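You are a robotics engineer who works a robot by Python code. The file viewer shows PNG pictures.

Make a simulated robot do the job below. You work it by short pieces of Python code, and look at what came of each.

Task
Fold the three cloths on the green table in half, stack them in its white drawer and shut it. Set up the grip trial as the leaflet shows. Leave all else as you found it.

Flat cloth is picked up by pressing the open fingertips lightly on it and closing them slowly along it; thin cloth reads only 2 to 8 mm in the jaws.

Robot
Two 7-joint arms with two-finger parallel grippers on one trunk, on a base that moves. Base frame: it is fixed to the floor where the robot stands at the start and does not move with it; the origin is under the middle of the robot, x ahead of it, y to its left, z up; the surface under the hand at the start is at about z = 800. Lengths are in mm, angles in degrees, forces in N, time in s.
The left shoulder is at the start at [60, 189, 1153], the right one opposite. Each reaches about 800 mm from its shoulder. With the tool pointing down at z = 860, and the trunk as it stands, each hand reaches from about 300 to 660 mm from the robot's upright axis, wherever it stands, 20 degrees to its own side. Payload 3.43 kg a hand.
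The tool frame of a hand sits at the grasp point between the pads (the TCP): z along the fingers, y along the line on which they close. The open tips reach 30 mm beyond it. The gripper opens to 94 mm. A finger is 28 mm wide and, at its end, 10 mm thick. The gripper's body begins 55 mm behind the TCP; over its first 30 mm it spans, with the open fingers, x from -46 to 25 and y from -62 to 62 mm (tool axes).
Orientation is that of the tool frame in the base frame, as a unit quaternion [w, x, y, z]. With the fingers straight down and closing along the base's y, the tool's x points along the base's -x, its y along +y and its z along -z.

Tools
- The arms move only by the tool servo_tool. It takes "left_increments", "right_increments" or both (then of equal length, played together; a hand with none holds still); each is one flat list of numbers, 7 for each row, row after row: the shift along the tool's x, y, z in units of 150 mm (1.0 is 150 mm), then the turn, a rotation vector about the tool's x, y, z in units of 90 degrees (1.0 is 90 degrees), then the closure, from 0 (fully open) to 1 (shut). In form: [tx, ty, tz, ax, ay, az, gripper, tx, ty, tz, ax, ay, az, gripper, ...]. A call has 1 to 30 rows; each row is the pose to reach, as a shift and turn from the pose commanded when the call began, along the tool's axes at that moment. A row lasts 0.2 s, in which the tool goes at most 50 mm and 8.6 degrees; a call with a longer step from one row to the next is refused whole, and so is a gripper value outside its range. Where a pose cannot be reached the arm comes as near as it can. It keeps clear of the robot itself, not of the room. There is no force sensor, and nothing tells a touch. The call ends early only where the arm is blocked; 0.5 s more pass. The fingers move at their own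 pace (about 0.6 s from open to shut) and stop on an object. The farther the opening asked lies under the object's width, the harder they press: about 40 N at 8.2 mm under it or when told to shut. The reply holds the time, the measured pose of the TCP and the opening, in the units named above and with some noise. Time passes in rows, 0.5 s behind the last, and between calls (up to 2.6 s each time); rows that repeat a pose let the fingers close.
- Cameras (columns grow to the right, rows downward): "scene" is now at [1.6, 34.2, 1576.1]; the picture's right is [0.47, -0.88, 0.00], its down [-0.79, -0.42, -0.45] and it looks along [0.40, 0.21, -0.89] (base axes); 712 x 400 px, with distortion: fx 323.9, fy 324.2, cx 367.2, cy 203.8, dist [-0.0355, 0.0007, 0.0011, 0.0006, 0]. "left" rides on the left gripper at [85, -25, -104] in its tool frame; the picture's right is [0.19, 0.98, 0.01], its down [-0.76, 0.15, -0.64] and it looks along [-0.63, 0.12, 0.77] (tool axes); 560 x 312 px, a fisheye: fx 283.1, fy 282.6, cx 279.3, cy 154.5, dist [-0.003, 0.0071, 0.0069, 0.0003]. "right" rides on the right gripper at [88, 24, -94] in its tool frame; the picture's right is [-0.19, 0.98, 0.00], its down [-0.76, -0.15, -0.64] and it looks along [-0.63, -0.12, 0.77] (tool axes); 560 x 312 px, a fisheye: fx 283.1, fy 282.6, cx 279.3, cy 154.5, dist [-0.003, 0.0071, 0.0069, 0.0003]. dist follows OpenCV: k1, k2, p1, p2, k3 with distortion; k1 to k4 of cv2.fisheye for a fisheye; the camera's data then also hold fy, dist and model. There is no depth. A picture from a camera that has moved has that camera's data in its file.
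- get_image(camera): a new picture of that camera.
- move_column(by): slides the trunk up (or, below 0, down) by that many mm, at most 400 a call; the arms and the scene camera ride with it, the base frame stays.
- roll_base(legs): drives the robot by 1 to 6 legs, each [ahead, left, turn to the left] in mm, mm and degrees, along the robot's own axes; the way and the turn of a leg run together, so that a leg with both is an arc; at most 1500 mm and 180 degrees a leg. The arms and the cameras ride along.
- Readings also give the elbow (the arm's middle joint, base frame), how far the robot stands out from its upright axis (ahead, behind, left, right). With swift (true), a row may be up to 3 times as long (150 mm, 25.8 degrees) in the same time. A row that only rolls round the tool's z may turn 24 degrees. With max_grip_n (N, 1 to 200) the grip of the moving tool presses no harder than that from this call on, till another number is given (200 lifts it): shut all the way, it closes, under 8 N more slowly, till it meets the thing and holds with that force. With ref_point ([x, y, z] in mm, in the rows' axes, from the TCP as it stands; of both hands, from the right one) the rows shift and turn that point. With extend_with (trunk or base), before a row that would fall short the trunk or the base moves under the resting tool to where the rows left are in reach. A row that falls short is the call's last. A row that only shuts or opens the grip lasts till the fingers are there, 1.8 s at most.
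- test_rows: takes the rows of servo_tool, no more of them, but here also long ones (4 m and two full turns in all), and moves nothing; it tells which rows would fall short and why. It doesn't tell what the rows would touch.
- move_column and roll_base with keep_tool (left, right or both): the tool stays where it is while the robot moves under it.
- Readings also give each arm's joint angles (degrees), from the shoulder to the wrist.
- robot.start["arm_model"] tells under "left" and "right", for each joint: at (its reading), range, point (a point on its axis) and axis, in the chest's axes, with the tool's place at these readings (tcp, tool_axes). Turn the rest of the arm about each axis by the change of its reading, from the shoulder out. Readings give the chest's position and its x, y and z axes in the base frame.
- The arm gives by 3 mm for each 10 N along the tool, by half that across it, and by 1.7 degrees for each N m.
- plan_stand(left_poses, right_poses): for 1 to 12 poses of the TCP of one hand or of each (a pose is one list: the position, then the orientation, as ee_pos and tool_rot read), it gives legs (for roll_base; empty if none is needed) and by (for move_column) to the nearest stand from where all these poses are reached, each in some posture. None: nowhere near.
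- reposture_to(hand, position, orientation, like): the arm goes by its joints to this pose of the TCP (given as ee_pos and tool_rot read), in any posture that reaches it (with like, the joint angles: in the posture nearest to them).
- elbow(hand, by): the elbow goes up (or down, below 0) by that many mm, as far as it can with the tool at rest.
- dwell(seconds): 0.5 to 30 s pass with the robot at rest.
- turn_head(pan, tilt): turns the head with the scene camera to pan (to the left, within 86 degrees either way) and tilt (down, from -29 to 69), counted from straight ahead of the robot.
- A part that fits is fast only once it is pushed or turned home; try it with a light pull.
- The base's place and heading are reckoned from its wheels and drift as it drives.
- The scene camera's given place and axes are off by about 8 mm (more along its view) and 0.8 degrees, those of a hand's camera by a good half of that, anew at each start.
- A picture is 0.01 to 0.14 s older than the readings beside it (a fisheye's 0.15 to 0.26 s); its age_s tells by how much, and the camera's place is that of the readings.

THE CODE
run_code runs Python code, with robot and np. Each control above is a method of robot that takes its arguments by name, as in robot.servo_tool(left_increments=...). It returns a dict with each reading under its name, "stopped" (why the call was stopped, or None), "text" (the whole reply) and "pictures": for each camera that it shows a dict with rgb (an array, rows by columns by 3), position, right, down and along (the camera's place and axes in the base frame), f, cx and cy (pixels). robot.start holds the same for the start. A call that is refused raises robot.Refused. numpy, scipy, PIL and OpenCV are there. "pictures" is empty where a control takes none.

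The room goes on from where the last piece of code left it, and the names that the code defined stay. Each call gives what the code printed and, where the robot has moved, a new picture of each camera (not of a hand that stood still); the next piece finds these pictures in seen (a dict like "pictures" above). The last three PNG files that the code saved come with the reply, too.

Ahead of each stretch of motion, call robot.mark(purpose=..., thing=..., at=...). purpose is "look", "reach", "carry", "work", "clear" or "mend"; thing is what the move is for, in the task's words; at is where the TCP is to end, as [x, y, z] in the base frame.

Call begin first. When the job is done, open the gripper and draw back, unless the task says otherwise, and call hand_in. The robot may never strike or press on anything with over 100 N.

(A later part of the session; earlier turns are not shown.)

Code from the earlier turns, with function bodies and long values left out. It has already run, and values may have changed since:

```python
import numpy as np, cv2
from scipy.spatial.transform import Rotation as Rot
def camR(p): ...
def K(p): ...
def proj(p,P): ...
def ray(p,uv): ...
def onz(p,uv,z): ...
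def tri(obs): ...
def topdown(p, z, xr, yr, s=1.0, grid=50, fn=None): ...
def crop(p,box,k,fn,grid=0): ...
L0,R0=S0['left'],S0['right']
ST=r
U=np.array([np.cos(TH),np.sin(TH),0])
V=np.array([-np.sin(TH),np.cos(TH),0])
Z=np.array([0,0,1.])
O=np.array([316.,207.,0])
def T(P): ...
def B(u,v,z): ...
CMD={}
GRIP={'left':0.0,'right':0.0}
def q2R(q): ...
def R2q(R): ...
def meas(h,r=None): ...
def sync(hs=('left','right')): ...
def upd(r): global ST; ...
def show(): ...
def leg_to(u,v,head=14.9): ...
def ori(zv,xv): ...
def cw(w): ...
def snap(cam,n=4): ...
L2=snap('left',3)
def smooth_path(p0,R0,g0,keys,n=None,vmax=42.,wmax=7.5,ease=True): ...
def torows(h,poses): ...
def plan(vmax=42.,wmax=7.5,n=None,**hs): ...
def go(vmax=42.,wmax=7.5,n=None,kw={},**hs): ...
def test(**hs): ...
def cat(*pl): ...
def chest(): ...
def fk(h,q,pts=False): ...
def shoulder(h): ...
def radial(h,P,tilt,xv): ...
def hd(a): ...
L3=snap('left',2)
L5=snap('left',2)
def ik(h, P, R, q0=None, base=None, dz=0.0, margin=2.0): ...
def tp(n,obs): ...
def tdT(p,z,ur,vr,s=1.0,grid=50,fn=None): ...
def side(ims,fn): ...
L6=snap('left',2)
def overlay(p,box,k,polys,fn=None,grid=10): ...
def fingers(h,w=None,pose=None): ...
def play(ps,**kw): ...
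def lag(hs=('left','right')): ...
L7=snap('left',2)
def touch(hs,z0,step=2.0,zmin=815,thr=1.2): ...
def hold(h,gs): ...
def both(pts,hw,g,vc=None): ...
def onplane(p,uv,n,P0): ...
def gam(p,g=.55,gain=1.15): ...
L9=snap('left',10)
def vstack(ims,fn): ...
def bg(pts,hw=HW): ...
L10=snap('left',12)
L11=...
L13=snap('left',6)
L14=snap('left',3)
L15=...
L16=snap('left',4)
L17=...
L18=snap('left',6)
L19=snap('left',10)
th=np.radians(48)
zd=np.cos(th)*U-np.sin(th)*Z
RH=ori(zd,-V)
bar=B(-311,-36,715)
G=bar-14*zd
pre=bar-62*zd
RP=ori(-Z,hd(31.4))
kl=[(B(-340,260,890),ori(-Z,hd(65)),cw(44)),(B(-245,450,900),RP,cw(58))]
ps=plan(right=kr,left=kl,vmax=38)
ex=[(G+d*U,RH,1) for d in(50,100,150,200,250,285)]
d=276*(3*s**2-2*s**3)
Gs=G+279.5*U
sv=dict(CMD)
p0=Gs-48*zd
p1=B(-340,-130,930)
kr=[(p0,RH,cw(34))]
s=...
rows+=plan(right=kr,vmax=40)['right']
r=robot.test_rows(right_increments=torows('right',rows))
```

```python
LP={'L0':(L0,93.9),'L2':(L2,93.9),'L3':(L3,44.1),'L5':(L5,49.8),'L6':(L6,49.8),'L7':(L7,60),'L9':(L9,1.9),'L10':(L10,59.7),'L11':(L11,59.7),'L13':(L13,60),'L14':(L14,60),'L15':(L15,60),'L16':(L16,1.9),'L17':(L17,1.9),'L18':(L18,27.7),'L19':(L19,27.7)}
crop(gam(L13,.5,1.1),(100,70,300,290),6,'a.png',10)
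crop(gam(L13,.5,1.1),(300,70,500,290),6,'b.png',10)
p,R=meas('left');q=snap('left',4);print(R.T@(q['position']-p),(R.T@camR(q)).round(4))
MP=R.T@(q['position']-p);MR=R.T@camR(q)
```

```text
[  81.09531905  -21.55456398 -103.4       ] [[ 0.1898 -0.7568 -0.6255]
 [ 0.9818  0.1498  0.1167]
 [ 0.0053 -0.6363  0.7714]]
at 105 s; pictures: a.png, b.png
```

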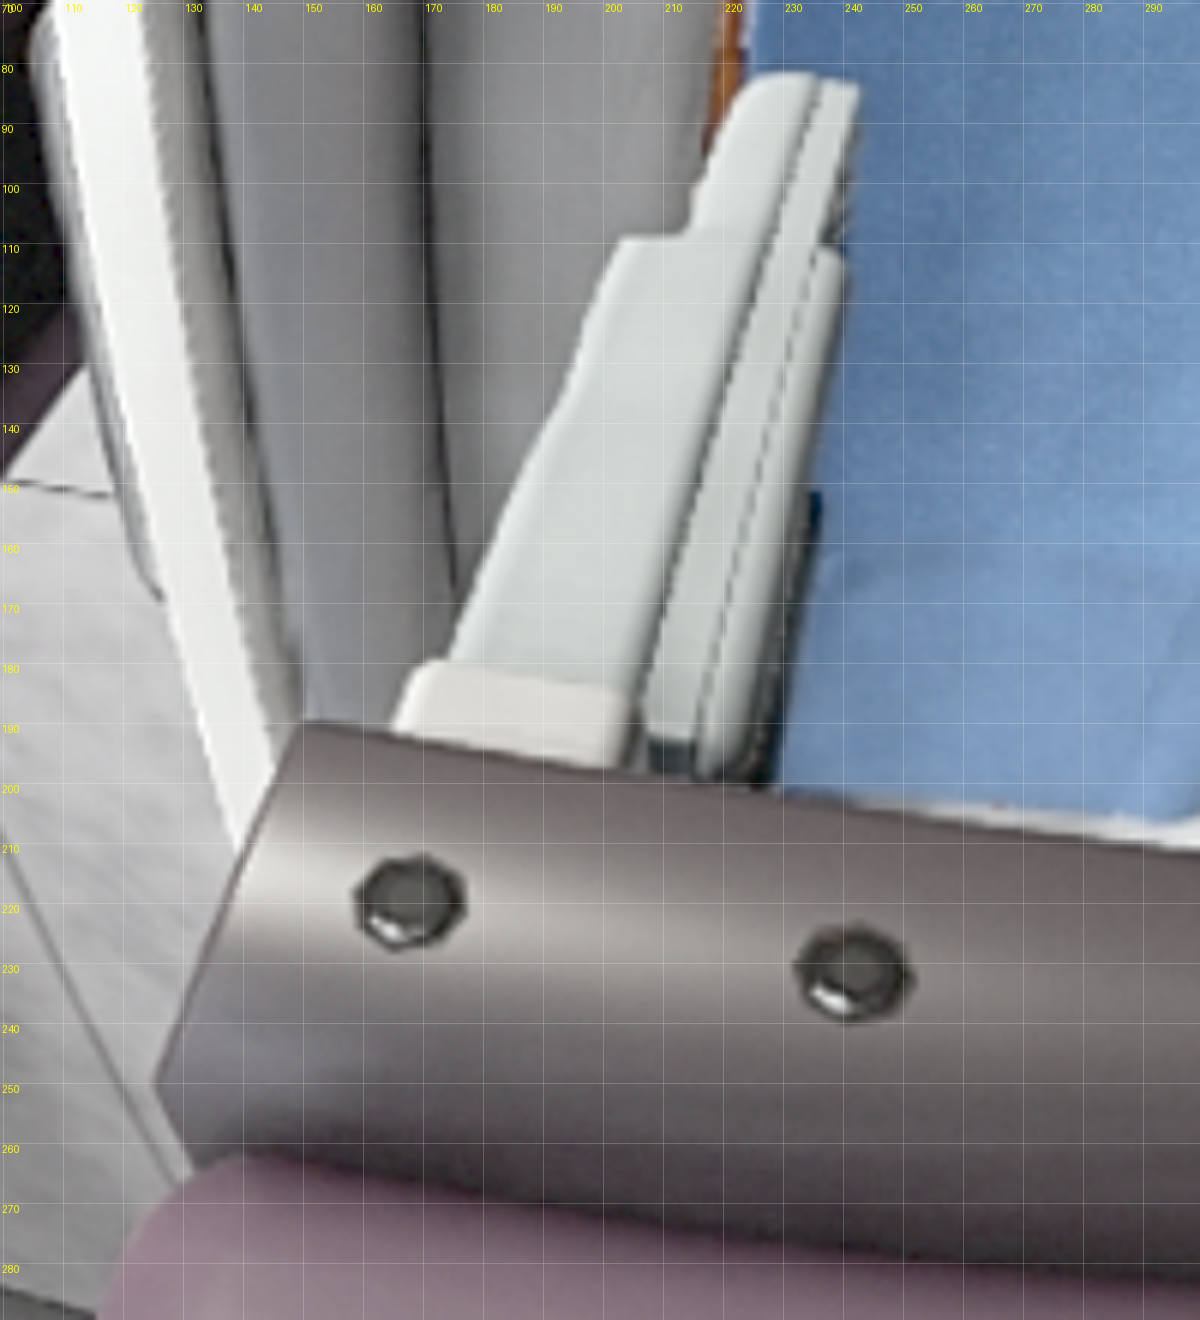

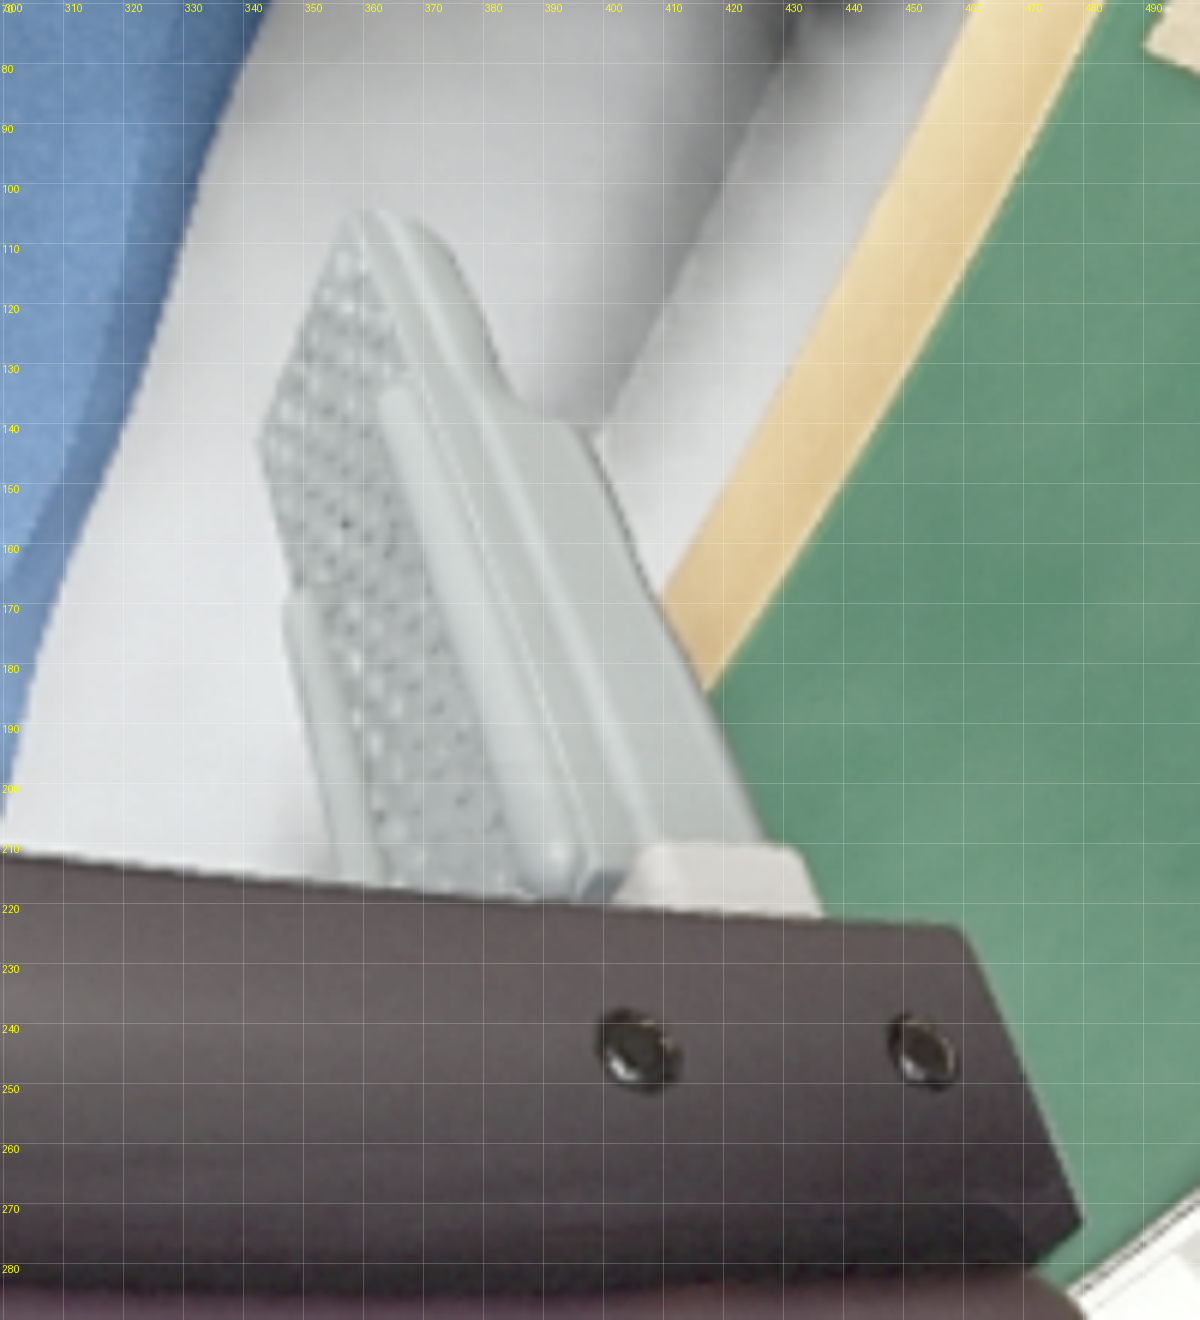

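```python
TC={'L0':T([331.8,394.2,916.9]),'L2':[-357.4,237.4,917.],'L3':[-91.8,13.8,773.5],'L5':[-124.1,-199.7,908.4],'L6':[143,-188,908.6],'L7':[134.9,-184.5,838.1],'L9':[-160.7,109.1,724.5],'L10':[-124.9,108.2,854.1],'L11':[141.2,110.8,840.1],'L13':[-125.6,110.8,855.8],'L14':[-122.1,404.4,856.6],'L15':[129.6,399.5,838.5],'L16':[44.7,393,952.1],'L17':[-174.6,103.9,730.9],'L18':[-150.8,104.3,850.6],'L19':[-413.7,105.7,850.1]}
SC0={'L0':[(171,222),(244,234),(406,246),(454,245)],'L2':[(168,219),(242,231),(408,244),(456,244)],'L3':[(153,219),(225,232),(393,245),(444,246)],'L5':[(117,213),(192,228),(379,247),(435,247)],'L6':[(128,212),(204,226),(386,244),(440,245)],'L7':[(129,210),(205,224),(387,243),(441,244)],'L9':[(170,211),(244,223),(406,237),(454,238)],'L10':[(166,221),(239,233),(404,246),(452,246)],'L11':[(156,217),(229,229),(396,244),(446,245)],'L13':[(168,220),(242,232),(406,245),(453,245)],'L14':[(168,212),(242,223),(405,238),(453,238)],'L15':[(154,208),(228,221),(398,237),(448,238)],'L16':[(153,216),(227,229),(398,244),(448,245)],'L17':[(113,200),(191,214),(387,236),(445,238)],'L18':[(108,204),(185,219),(382,240),(440,242)],'L19':[(97,204),(174,220),(377,242),(437,244)]}
for k,(p,w) in LP.items():
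    Rt=camR(p)@MR.T
    print(k,(Rt.T@(p['position']-B(*TC[k]))).round(1),SC0[k])
```

```text
L0 [  85.8  -25.7 -103.9] [(171, 222), (244, 234), (406, 246), (454, 245)]
L2 [  84.3  -24.9 -103.5] [(168, 219), (242, 231), (408, 244), (456, 244)]
L3 [  84.   -21.5 -104.4] [(153, 219), (225, 232), (393, 245), (444, 246)]
L5 [  79.5  -14.5 -100.3] [(117, 213), (192, 228), (379, 247), (435, 247)]
L6 [  80.   -17.  -101.8] [(128, 212), (204, 226), (386, 244), (440, 245)]
L7 [  80.1  -16.8 -101.8] [(129, 210), (205, 224), (387, 243), (441, 244)]
L9 [  82.2  -25.9 -105.6] [(170, 211), (244, 223), (406, 237), (454, 238)]
L10 [  83.7  -25.3 -103.3] [(166, 221), (239, 233), (404, 246), (452, 246)]
L11 [  83.6  -22.5 -103.9] [(156, 217), (229, 229), (396, 244), (446, 245)]
L13 [  83.8  -25.8 -103.7] [(168, 220), (242, 232), (406, 245), (453, 245)]
L14 [  82.6  -25.7 -105.5] [(168, 212), (242, 223), (405, 238), (453, 238)]
L15 [  81.6  -22.  -104.8] [(154, 208), (228, 221), (398, 237), (448, 238)]
L16 [  82.3  -22.1 -103.3] [(153, 216), (227, 229), (398, 244), (448, 245)]
L17 [  75.4  -14.6 -100.8] [(113, 200), (191, 214), (387, 236), (445, 238)]
L18 [ 76.  -13.3 -99.8] [(108, 204), (185, 219), (382, 240), (440, 242)]
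L19 [ 75.5 -11.5 -99. ] [(97, 204), (174, 220), (377, 242), (437, 244)]
at 105 s; pictures: none, as the robot has not moved
```

```python
robot.mark(purpose='reach',thing='pink block',at=B(372,330,862).tolist())
upd(robot.move_column(by=45))
lg=leg_to(-132,22,15.2);print(lg)
r=robot.roll_base(legs=[lg]);upd(r);print(r['stopped'],r['text'][-200:]);sync();show()
_snap=snap
def snap(cam,n=4):
    p=_snap(cam,n)
    if cam!='scene': p['tcp'],p['R']=meas(cam);p['w']=ST[cam+'_gripper_width']
    return p
S21=snap('scene',8);L21=snap('left',6)
crop(S21,(200,80,440,200),6,'a.png',10)
```

```text
[548.6862034096592, -130.40278655932792, 0.0]
None ]
stands out: [510.0, 250.0, 380.0, 380.0]
chest position: [176.8, 194.2, 1198.7]
chest axes: [[0.9649, 0.2628, -0.0004], [-0.2628, 0.9649, -0.0001], [0.0004, 0.0002, 1.0]]
head pan, tilt: [0.0, 62.1]
left T [292.4 324.2 946. ] cmd [292.4 324.2 946. ] z [ 0.004 -0.001 -1.   ] x [0.852 0.524 0.003] w 57.8 q [16.5, 35.8, 21.4, 98.8, 0.4, 23.7, -165.6]
right T [ 198.2 -256.4  976.5] cmd [ 198.2 -256.4  976.5] z [ 0.003  0.002 -1.   ] x [ 0.001 -1.    -0.002] w 91.6 q [18.8, 0.1, 56.1, 100.7, 0.4, 22.9, -108.9]
base [-135.7   25.6    0. ] 15.3 chest z 1198.7 t 109.4 stopped None
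at 109 s; pictures: scene, right, left, a.png
```

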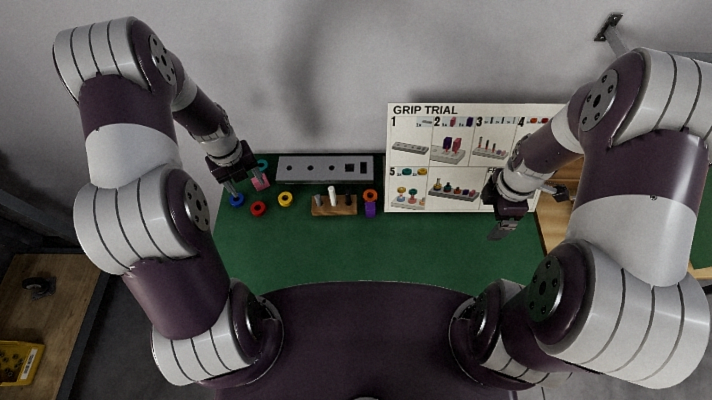

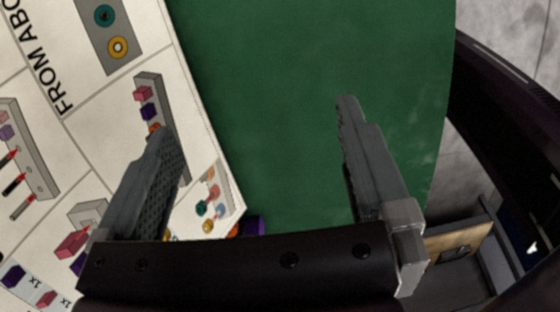

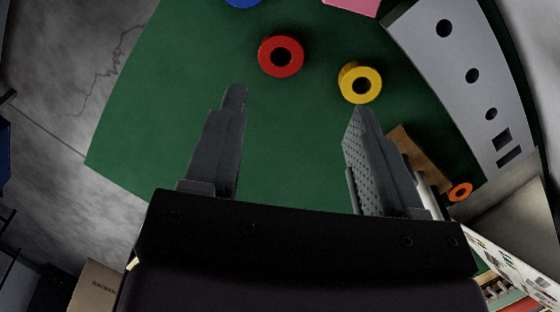

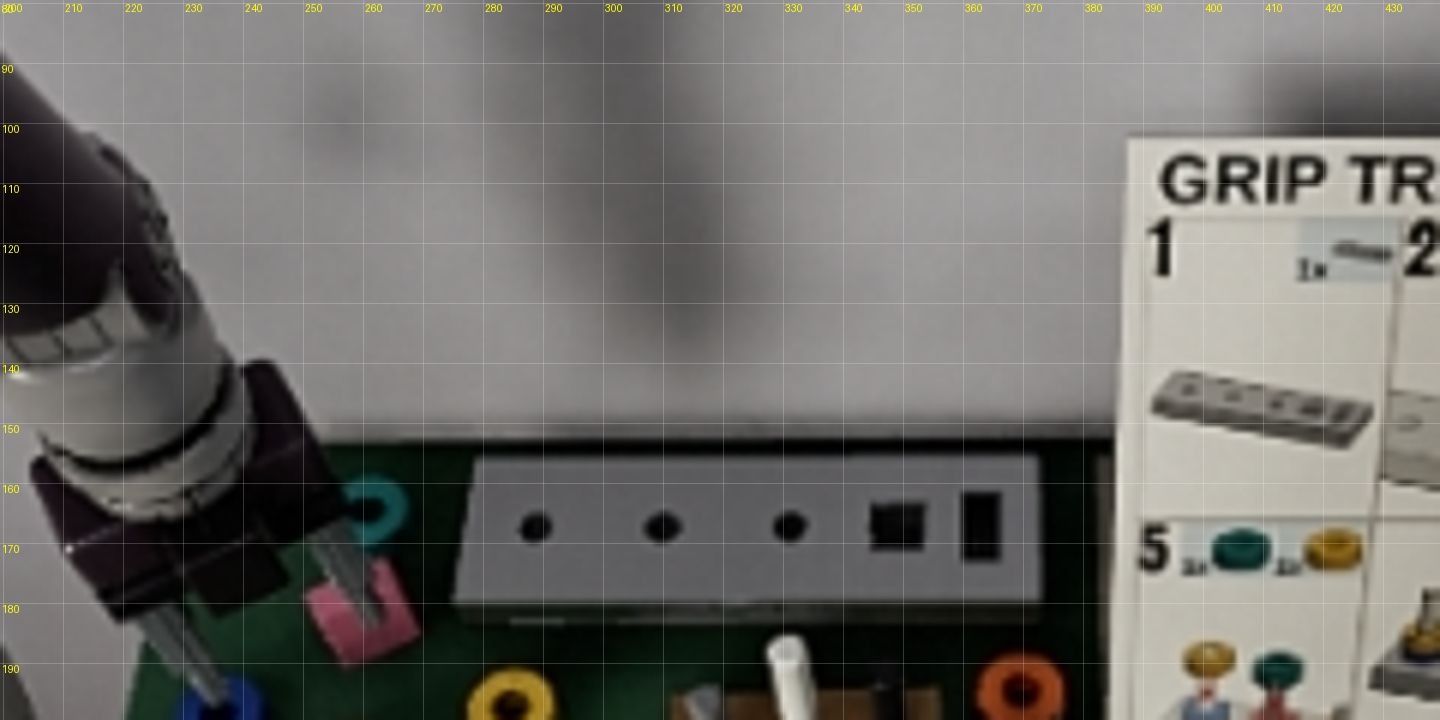

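```python
L21=snap('left',12)
overlay(gam(L21,.6,1.3),(200,70,390,190),7,fingers('left',pose=(L21['tcp'],L21['R']),w=L21['w']),'a.png')
side([tdT(gam(L21,.8),825,(260,500),(-40,420),3,20)],'b.png')
crop(gam(L21,.8),(220,0,540,210),4,'c.png',10)
```

```text
at 109 s; pictures: a.png, b.png, c.png
```

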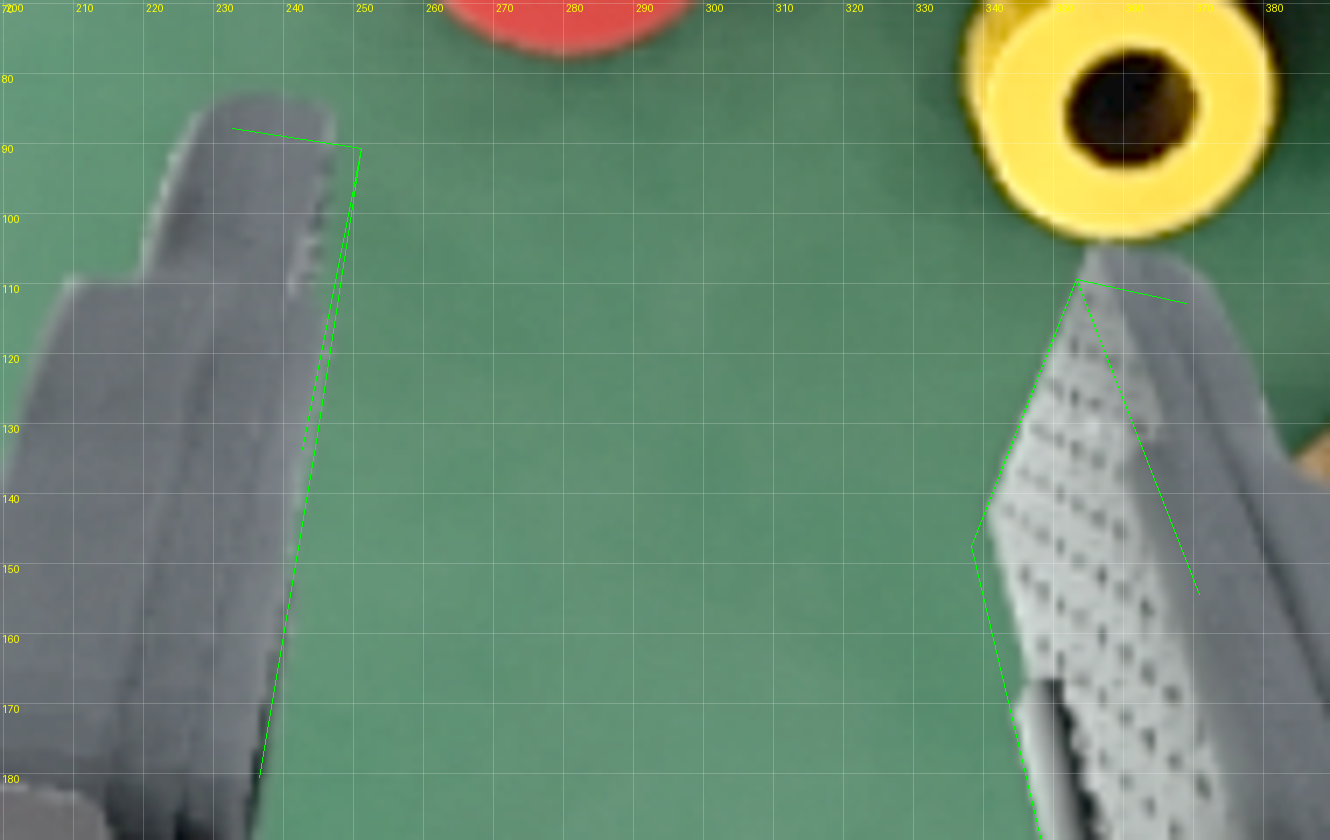

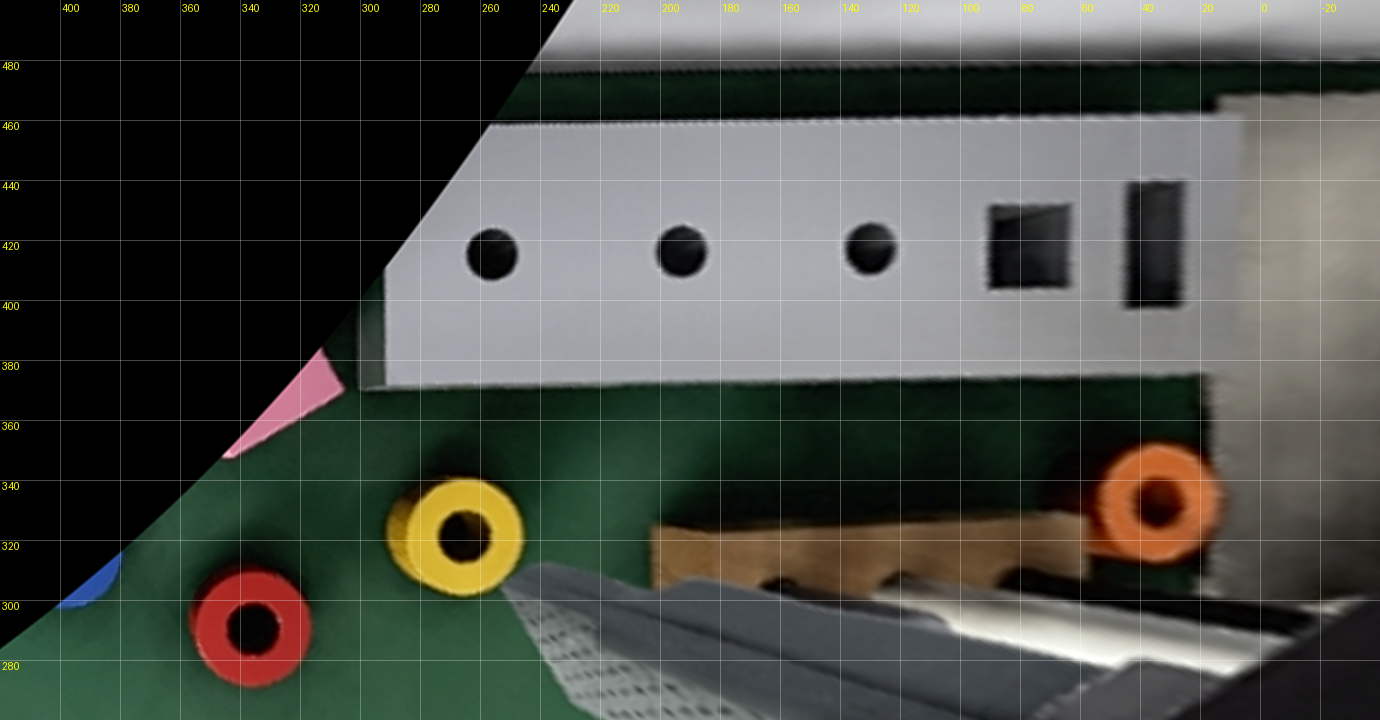

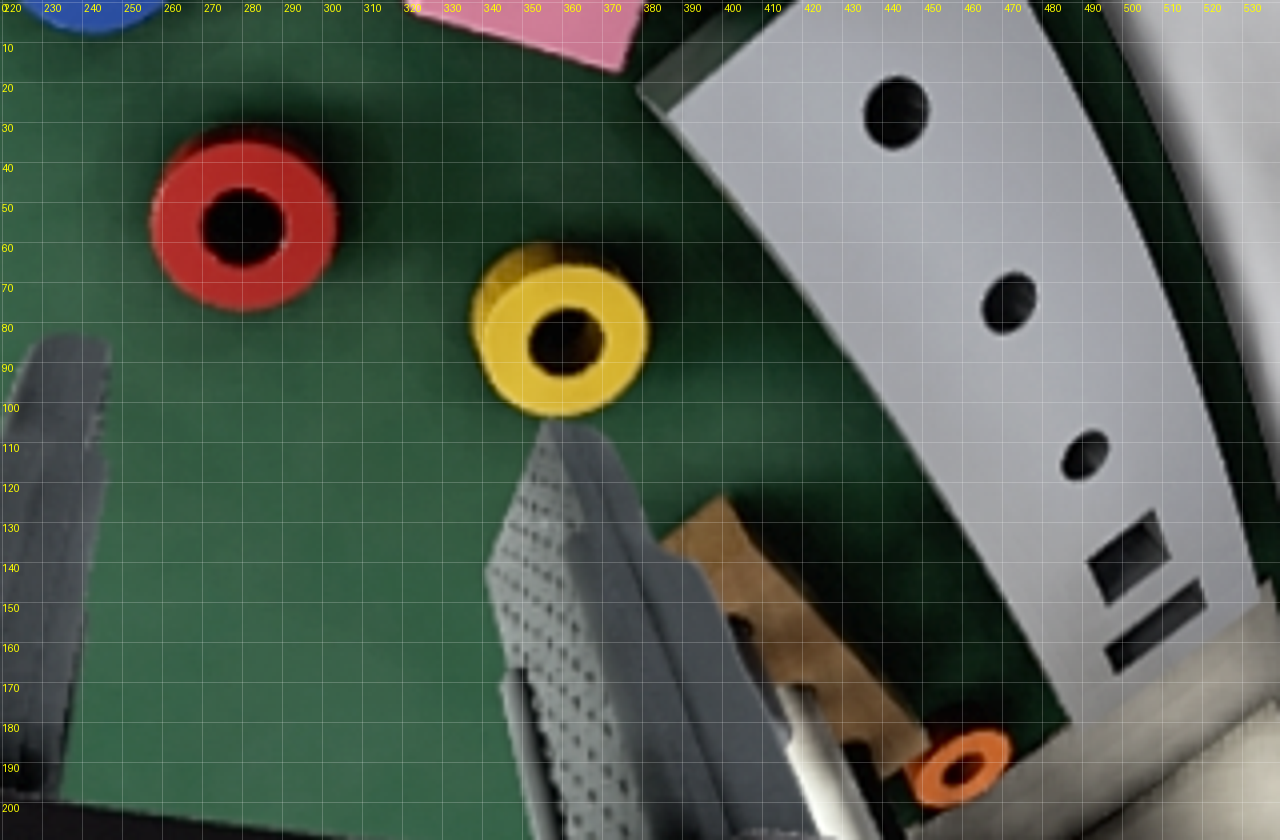

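```python
CT=np.array([0.6,3.0,0.]);CRv=np.zeros(3)
def cal(p,ct=None,cr=None):
    ct=CT if ct is None else ct;cr=CRv if cr is None else cr
    q=dict(p);R=camR(p);q['position']=p['position']+R@ct;R=R@Rot.from_rotvec(np.radians(cr)).as_matrix()
    q['right'],q['down'],q['along']=R.T;return q
for z in (848,852,856):
    a,b=T(onz(cal(L21),[(321.5,2.5),(374.7,17.2)],z));d=b-a;n=np.array([-d[1],d[0],0])/np.linalg.norm(d)
    print(z,a.round(1),b.round(1),np.linalg.norm(d).round(1),np.degrees(np.arctan2(n[1],n[0])).round(1),((a+b)/2+8.5*n).round(1))
a,b=T(onz(cal(L21),[(321.5,2.5),(374.7,17.2)],852));d=b-a;n=np.array([-d[1],d[0],0])/np.linalg.norm(d);c=(a+b)/2+8.5*n
RP=ori(-Z,hd(np.degrees(np.arctan2(n[1],n[0]))))
ps=plan(left=[(B(c[0],c[1],898),RP,cw(58))],vmax=32)
r=robot.test_rows(left_increments=torows('left',ps['left']+[(B(c[0],c[1],862),RP,.4)]));print(r['text'])
if 'every row' in r['text']:
    play(ps);show();L22=snap('left',10)
    crop(gam(L22,.8),(160,0,560,210),3,'a.png',10)
    tdT(gam(cal(L22),.8),850,(310,450),(250,400),6,10,'b.png')
```

```text
848 [345.7 346.5 848. ] [367.2 311.3 848. ] 41.2 31.4 [363.7 333.3 848. ]
852 [345.8 347.3 852. ] [366.8 312.9 852. ] 40.4 31.4 [363.5 334.5 852. ]
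856 [345.8 348.1 856. ] [366.4 314.4 856. ] 39.6 31.4 [363.4 335.7 856. ]
every row is in reach
left T [364.6 334.9 897.1] cmd [363.5 334.5 898. ] z [ 0.003 -0.004 -1.   ] x [0.852 0.524 0.   ] w 57.8 q [15.2, 53.4, 16.3, 79.0, 0.3, 31.2, -164.2]
right T [ 199.6 -256.   976.2] cmd [ 198.2 -256.4  976.5] z [ 0.002  0.001 -1.   ] x [ 0.001 -1.    -0.001] w 91.6 q [18.8, 0.1, 56.1, 100.7, 0.4, 22.9, -108.9]
base [-135.8   25.6    0. ] 15.3 chest z 1198.7 t 110.7 stopped None
at 111 s; pictures: scene, left, a.png, b.png
```

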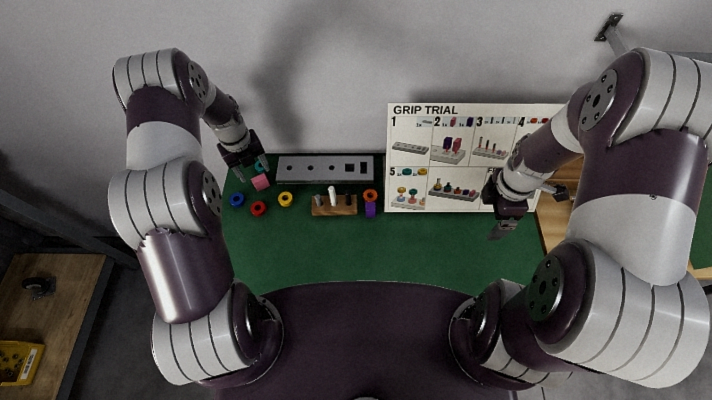

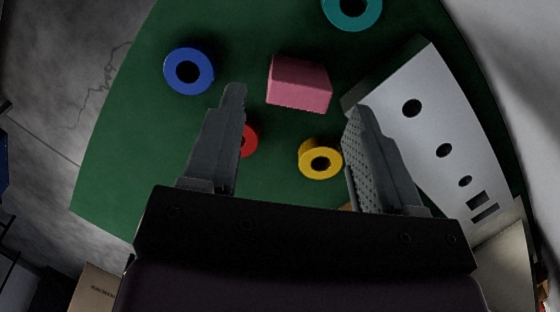

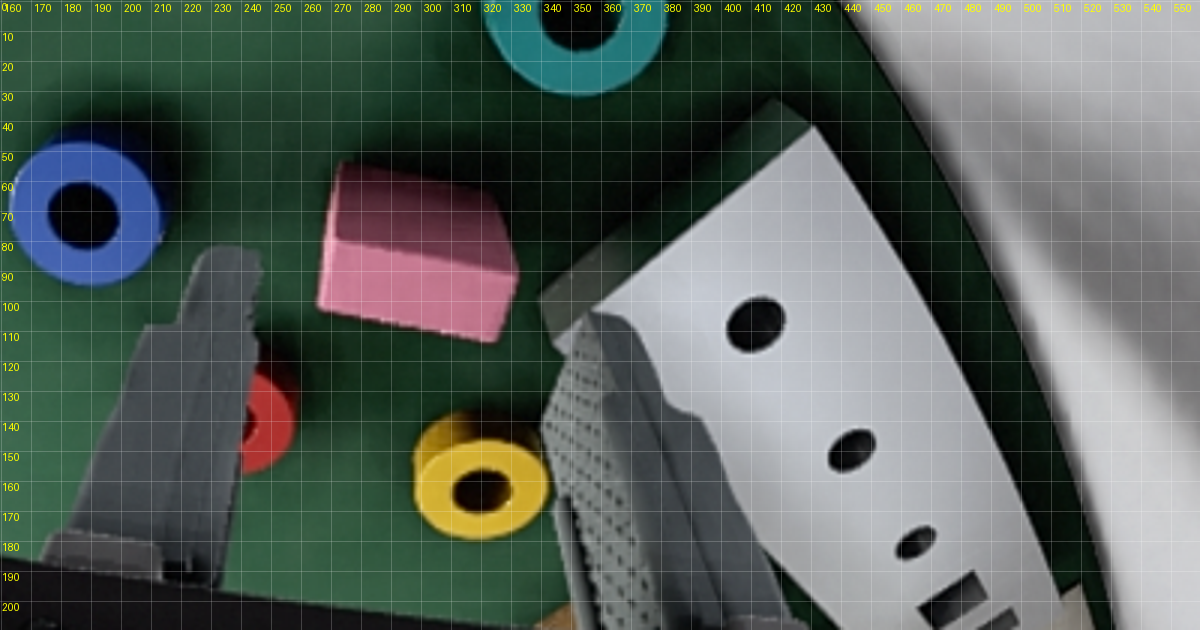

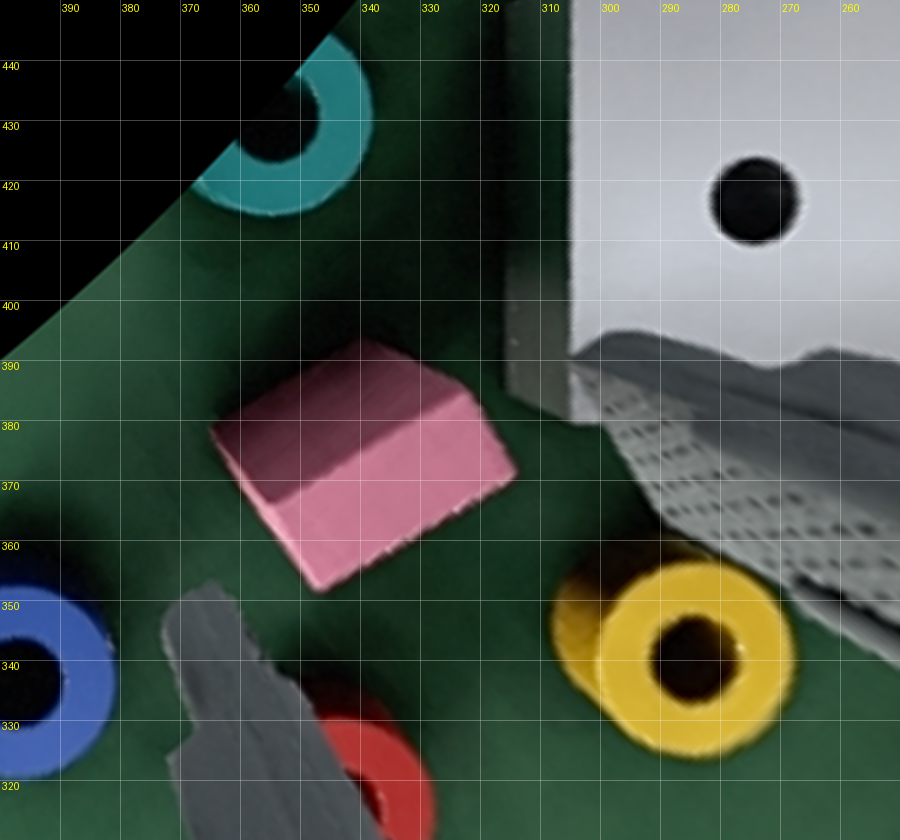

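```python
from scipy import ndimage as ndi
def rect(p,z,c,r,s=6):
    us=np.arange(c[0]+r,c[0]-r,-1/s);vs=np.arange(c[1]+r,c[1]-r,-1/s)
    A,C=np.meshgrid(us,vs,indexing='ij');P=O+A[...,None]*U+C[...,None]*V+z*Z
    uv=proj(p,P).astype(np.float32)
    return cv2.remap(p['rgb'].astype(np.float32),uv[...,0],uv[...,1],cv2.INTER_CUBIC),A,C
def blob(p,uv,z,r=15,frac=.5,ch=None):
    """dark hole near pixel uv: returns centre pixel, centre (u,v), diameter"""
    c=T(onz(p,uv,z));im,A,C=rect(p,z,c,r);g=im.max(2) if ch is None else im[...,ch]
    rr=np.hypot(A-c[0],C-c[1]);hi=np.median(g[(rr>r*.8)&(rr<r*.98)]);lo=np.percentile(g[rr<r*.5],70)
    m=g<lo+(hi-lo)*frac;lb,_=ndi.label(m);m=ndi.binary_fill_holes(lb==lb[g.shape[0]//2,g.shape[1]//2])
    cu,cv=A[m].mean(),C[m].mean();d=2*np.sqrt(m.sum()/36/np.pi)
    return proj(p,B(cu,cv,z)),np.array([cu,cv]),d
OBS={}
def ob(n,p,uv,z=None,r=15):
    if z is not None: uv,c,d=blob(cal(p),uv,z,r)
    OBS.setdefault(n,[]).append((p,np.array(uv,float)))
    if z is not None: print(n,np.round(uv,1),c.round(1),round(d,1))
for n,a,b in [('h1',(443,27.5),(411.5,107.5)),('h2',(471.5,75),(443.5,150)),('h3',(490.5,113),(465,180.5))]:
    ob(n,L21,a,825);ob(n,L22,b,825)
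ob('yellow',L21,(361,85),817);ob('yellow',L22,(320,163),817)
ob('pk1',L21,(321.5,2.5));ob('pk1',L22,(265,102.3));ob('pk2',L21,(374.7,17.2));ob('pk2',L22,(324.7,113.6))
ob('plb',L21,(378,22));ob('plb',L22,(338.7,99))
for n,o in OBS.items(): tp(n,[(cal(p),uv) for p,uv in o])
crop(gam(L22,.7),(250,40,370,130),10,'a.png',5)
```

```text
h1 [443.7  27.8] [414.5 253. ] 17.3
h1 [411.5 107.9] [415.8 254.2] 17.0
h2 [471.9  75.4] [415.4 189.3] 17.2
h2 [443.5 149.9] [416.8 191.5] 16.9
h3 [490.8 113.5] [416.4 125.8] 17.3
h3 [464.8 180.7] [417.8 128.8] 16.9
yellow [361.1  85.2] [318.6 257.8] 18.4
yellow [320.1 163.5] [322.9 260.1] 17.7
h1 [415.9 249.9 819.7] [[-0.2, 0.0], [0.2, -0.1]]
h2 [416.9 184.4 819. ] [[-0.2, -0.0], [0.3, -0.0]]
h3 [418.  118.7 818.5] [[-0.3, -0.0], [0.3, 0.0]]
yellow [317.2 251.8 805.8] [[-0.1, -0.1], [0.2, 0.0]]
pk1 [345.7 343.9 837.8] [[0.6, 0.4], [-0.6, -0.4]]
pk2 [367.9 308.3 839.7] [[-0.1, 0.0], [0.1, -0.1]]
plb [371.5 285.1 793.6] [[-0.1, 0.0], [0.1, -0.1]]
at 111 s; pictures: a.png
```

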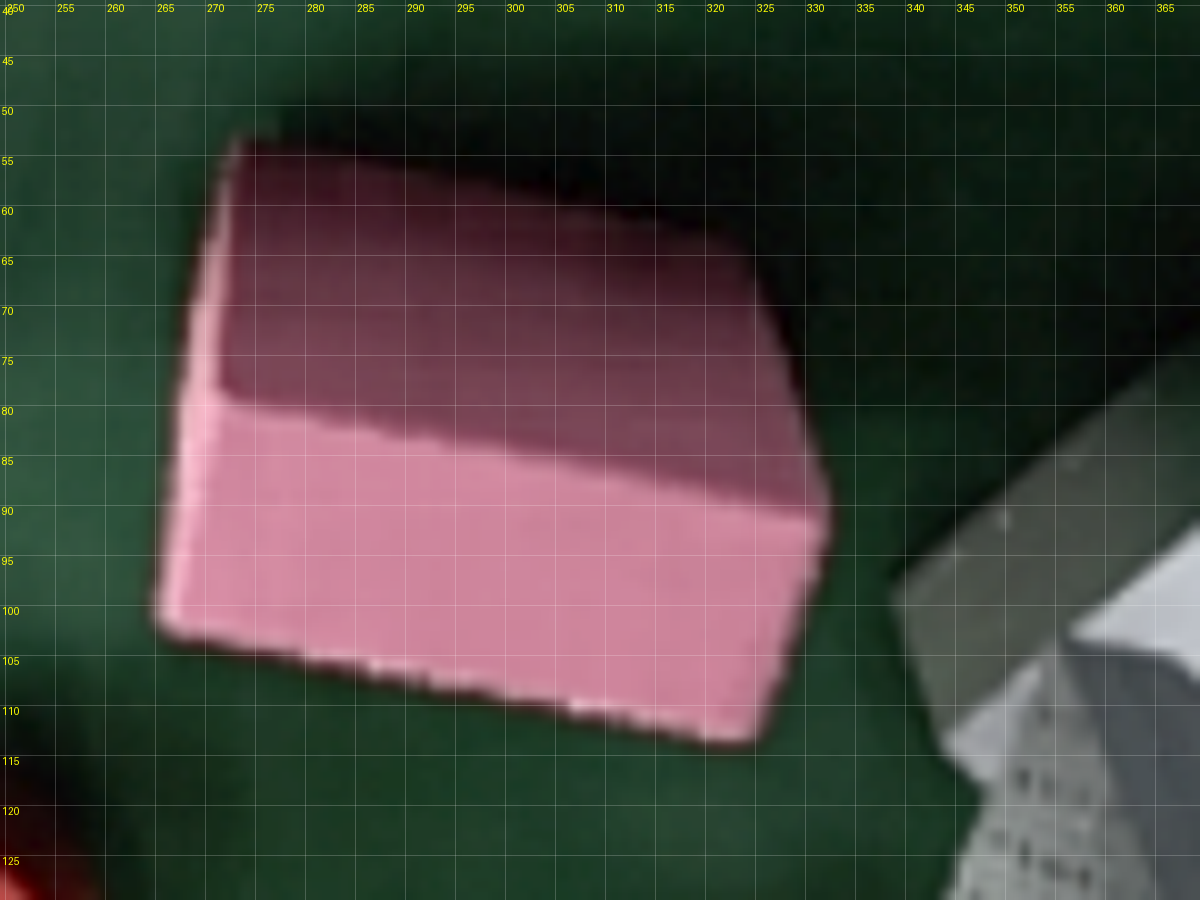

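```python
for z in (839,843):
    q=T(onz(cal(L22),[(264.8,102.8),(325.3,114),(333,91.3),(267.5,79)],z));d=q[1]-q[0]
    print(z,q.mean(0).round(1),np.linalg.norm(d).round(1),np.linalg.norm(q[2]-q[1]).round(1),np.degrees(np.arctan2(d[0],-d[1])).round(1))
q=T(onz(cal(L22),[(264.8,102.8),(325.3,114),(333,91.3),(267.5,79)],841));c=q.mean(0)
off=T(meas('left')[0])-T(CMD['left'][0]);print(off)
RP=ori(-Z,hd(31.2));tg=B(c[0]-off[0],c[1]-off[1],858)
robot.mark(purpose='reach',thing='pink block',at=tg.tolist())
ps=plan(left=[(tg+22*Z,RP,cw(56)),(tg,RP,cw(54))],vmax=16)
ps['left']+=[(tg,RP,cw(46)),(tg,RP,cw(40)),(tg,RP,1)]
play(ps);show()
L23=snap('left',10);crop(gam(L23,.7),(200,40,420,180),6,'a.png',10)
```

```text
839 [364.2 330.4 839. ] 42.3 18.1 30.9
843 [365.6 332.  843. ] 41.2 17.7 30.9
[ 1.0506976   0.41802999 -0.9       ]
left T [365.  330.7 857.4] cmd [363.9 330.8 858. ] z [-0.001 -0.004 -1.   ] x [ 0.856  0.517 -0.003] w 38.8 q [14.6, 59.1, 17.0, 75.2, 0.3, 28.7, -164.1]
right T [ 199.8 -256.1  976.1] cmd [ 198.2 -256.4  976.5] z [ 0.002  0.001 -1.   ] x [ 0.001 -1.    -0.001] w 91.6 q [18.8, 0.2, 56.1, 100.7, 0.4, 22.9, -108.9]
base [-135.8   25.6    0. ] 15.3 chest z 1198.7 t 112.7 stopped None
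at 113 s; pictures: scene, left, a.png
```

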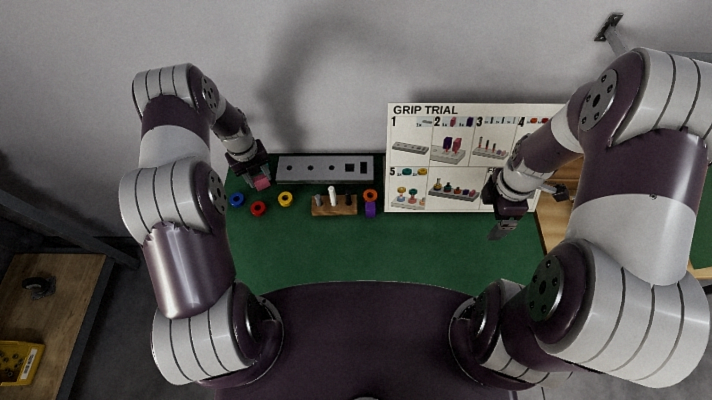

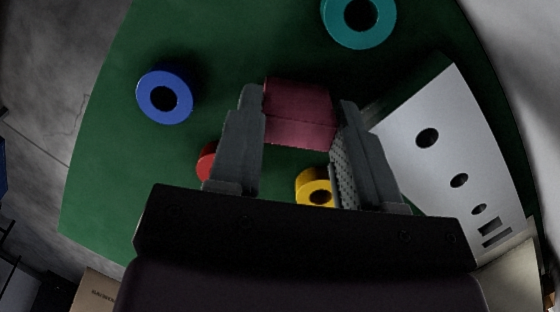

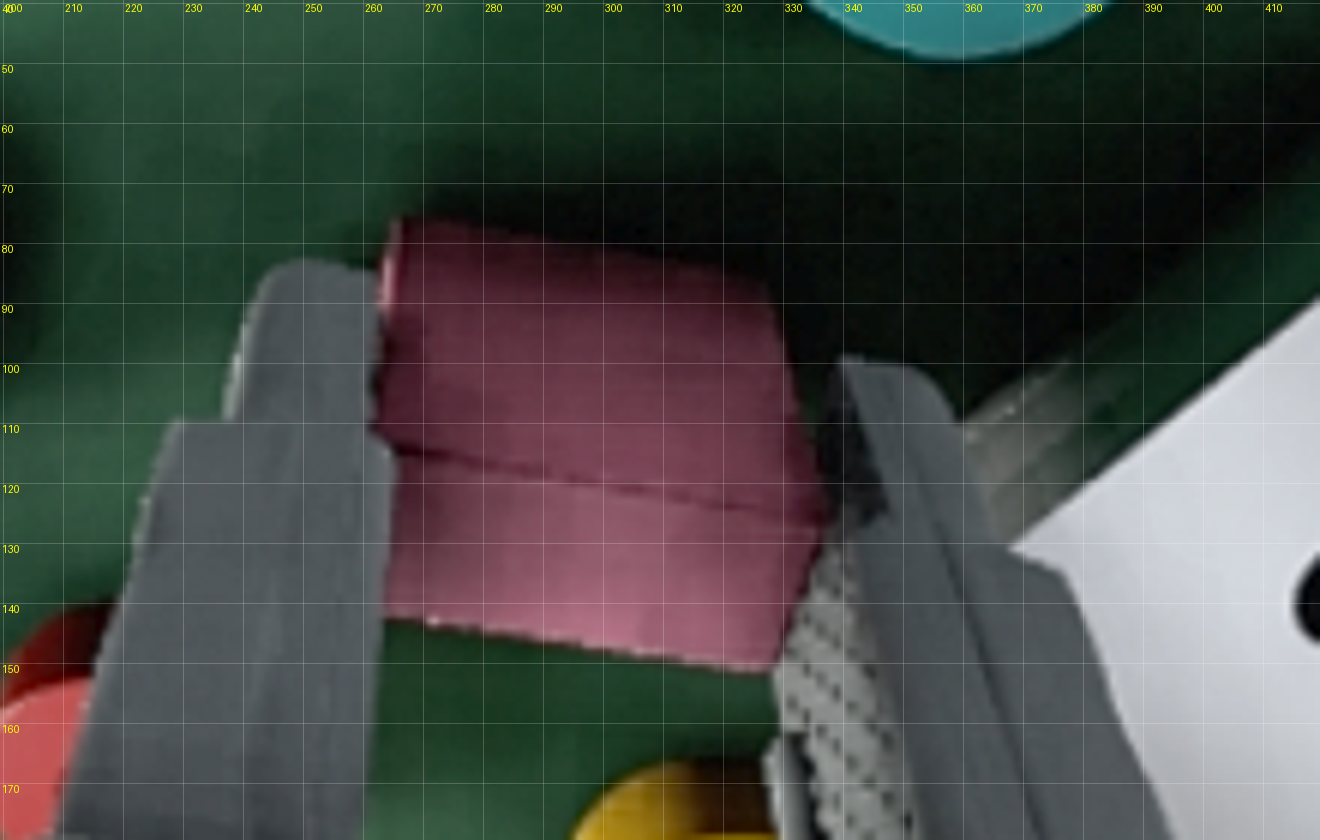

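```python
for n,a in [('h1',(427.5,138)),('h2',(459.5,180)),('h3',(479,209))]: ob(n,L23,a,821,13)
ob('teal',L23,(361,14),812,14);ob('blue',L23,(164,98),812,14);ob('blue',L22,(187,71.5),812,14)
for n,o in OBS.items():
    if len(o)>1: tp(n,[(cal(p),uv) for p,uv in o])
RA=ori(-Z,hd(90.9));g=GRIP['left'];p0=CMD['left'][0]
tg=B(418,32,893)
ps=plan(left=[(p0+34*Z,RP,1),(B(385,290,905),ori(-Z,hd(45)),1),(B(414,150,905),RA,1),(B(418,50,898),RA,1),(tg,RA,1)],vmax=34)
r=robot.test_rows(left_increments=torows('left',ps['left']+[(tg-32*Z,RA,1)]));print(r['text'])
if 'every row' in r['text']:
    robot.mark(purpose='carry',thing='pink block',at=(tg-30*Z).tolist())
    play(ps);show();L24=snap('left',12)
    crop(gam(L24,.7),(200,20,420,160),6,'a.png',10)
    S24=snap('scene',3);crop(gam(S24,.8),(290,60,450,230),6,'b.png')
```

```text
h1 [426.7 137.8] [412.2 247.5] 17.8
h2 [458.6 180. ] [413.1 182.2] 17.6
h3 [478.5 208.8] [414.1 117. ] 17.8
teal [360.7   7.9] [432.4 344.7] 23.2
blue [163.   98.6] [310.8 395.7] 19.1
blue [187.2  71.7] [315.6 396.7] 18.8
h1 [414.1 254.3 826.7] [[-0.0, -0.4], [-0.9, 2.3], [1.2, -2.3]]
h2 [415.1 190.9 826.1] [[-0.2, -0.4], [-0.8, 2.1], [1.1, -1.9]]
h3 [416.1 127.5 825.7] [[-0.3, -0.4], [-0.7, 1.9], [1.1, -1.6]]
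yellow [317.2 251.8 805.8] [[-0.1, -0.1], [0.2, 0.0]]
pk1 [345.7 343.9 837.8] [[0.6, 0.4], [-0.6, -0.4]]
pk2 [367.9 308.3 839.7] [[-0.1, 0.0], [0.1, -0.1]]
plb [371.5 285.1 793.6] [[-0.1, 0.0], [0.1, -0.1]]
blue [330.5 396.1 839.3] [[-1.2, -0.9], [1.0, 0.7]]
every row is in reach
left T [419.8  33.  892.2] cmd [418.  32. 893.] z [ 0.001 -0.002 -1.   ] x [-0.017  1.    -0.002] w 38.8 q [-20.1, 68.1, 8.3, 57.6, 0.0, 45.8, -69.3]
right T [ 199.9 -257.1  975.7] cmd [ 198.2 -256.4  976.5] z [ 0.002  0.001 -1.   ] x [ 0.001 -1.    -0.001] w 91.6 q [18.8, 0.1, 56.1, 100.7, 0.4, 22.9, -108.9]
base [-135.8   25.6    0. ] 15.3 chest z 1198.7 t 116.7 stopped None
at 117 s; pictures: scene, left, a.png, b.png
```

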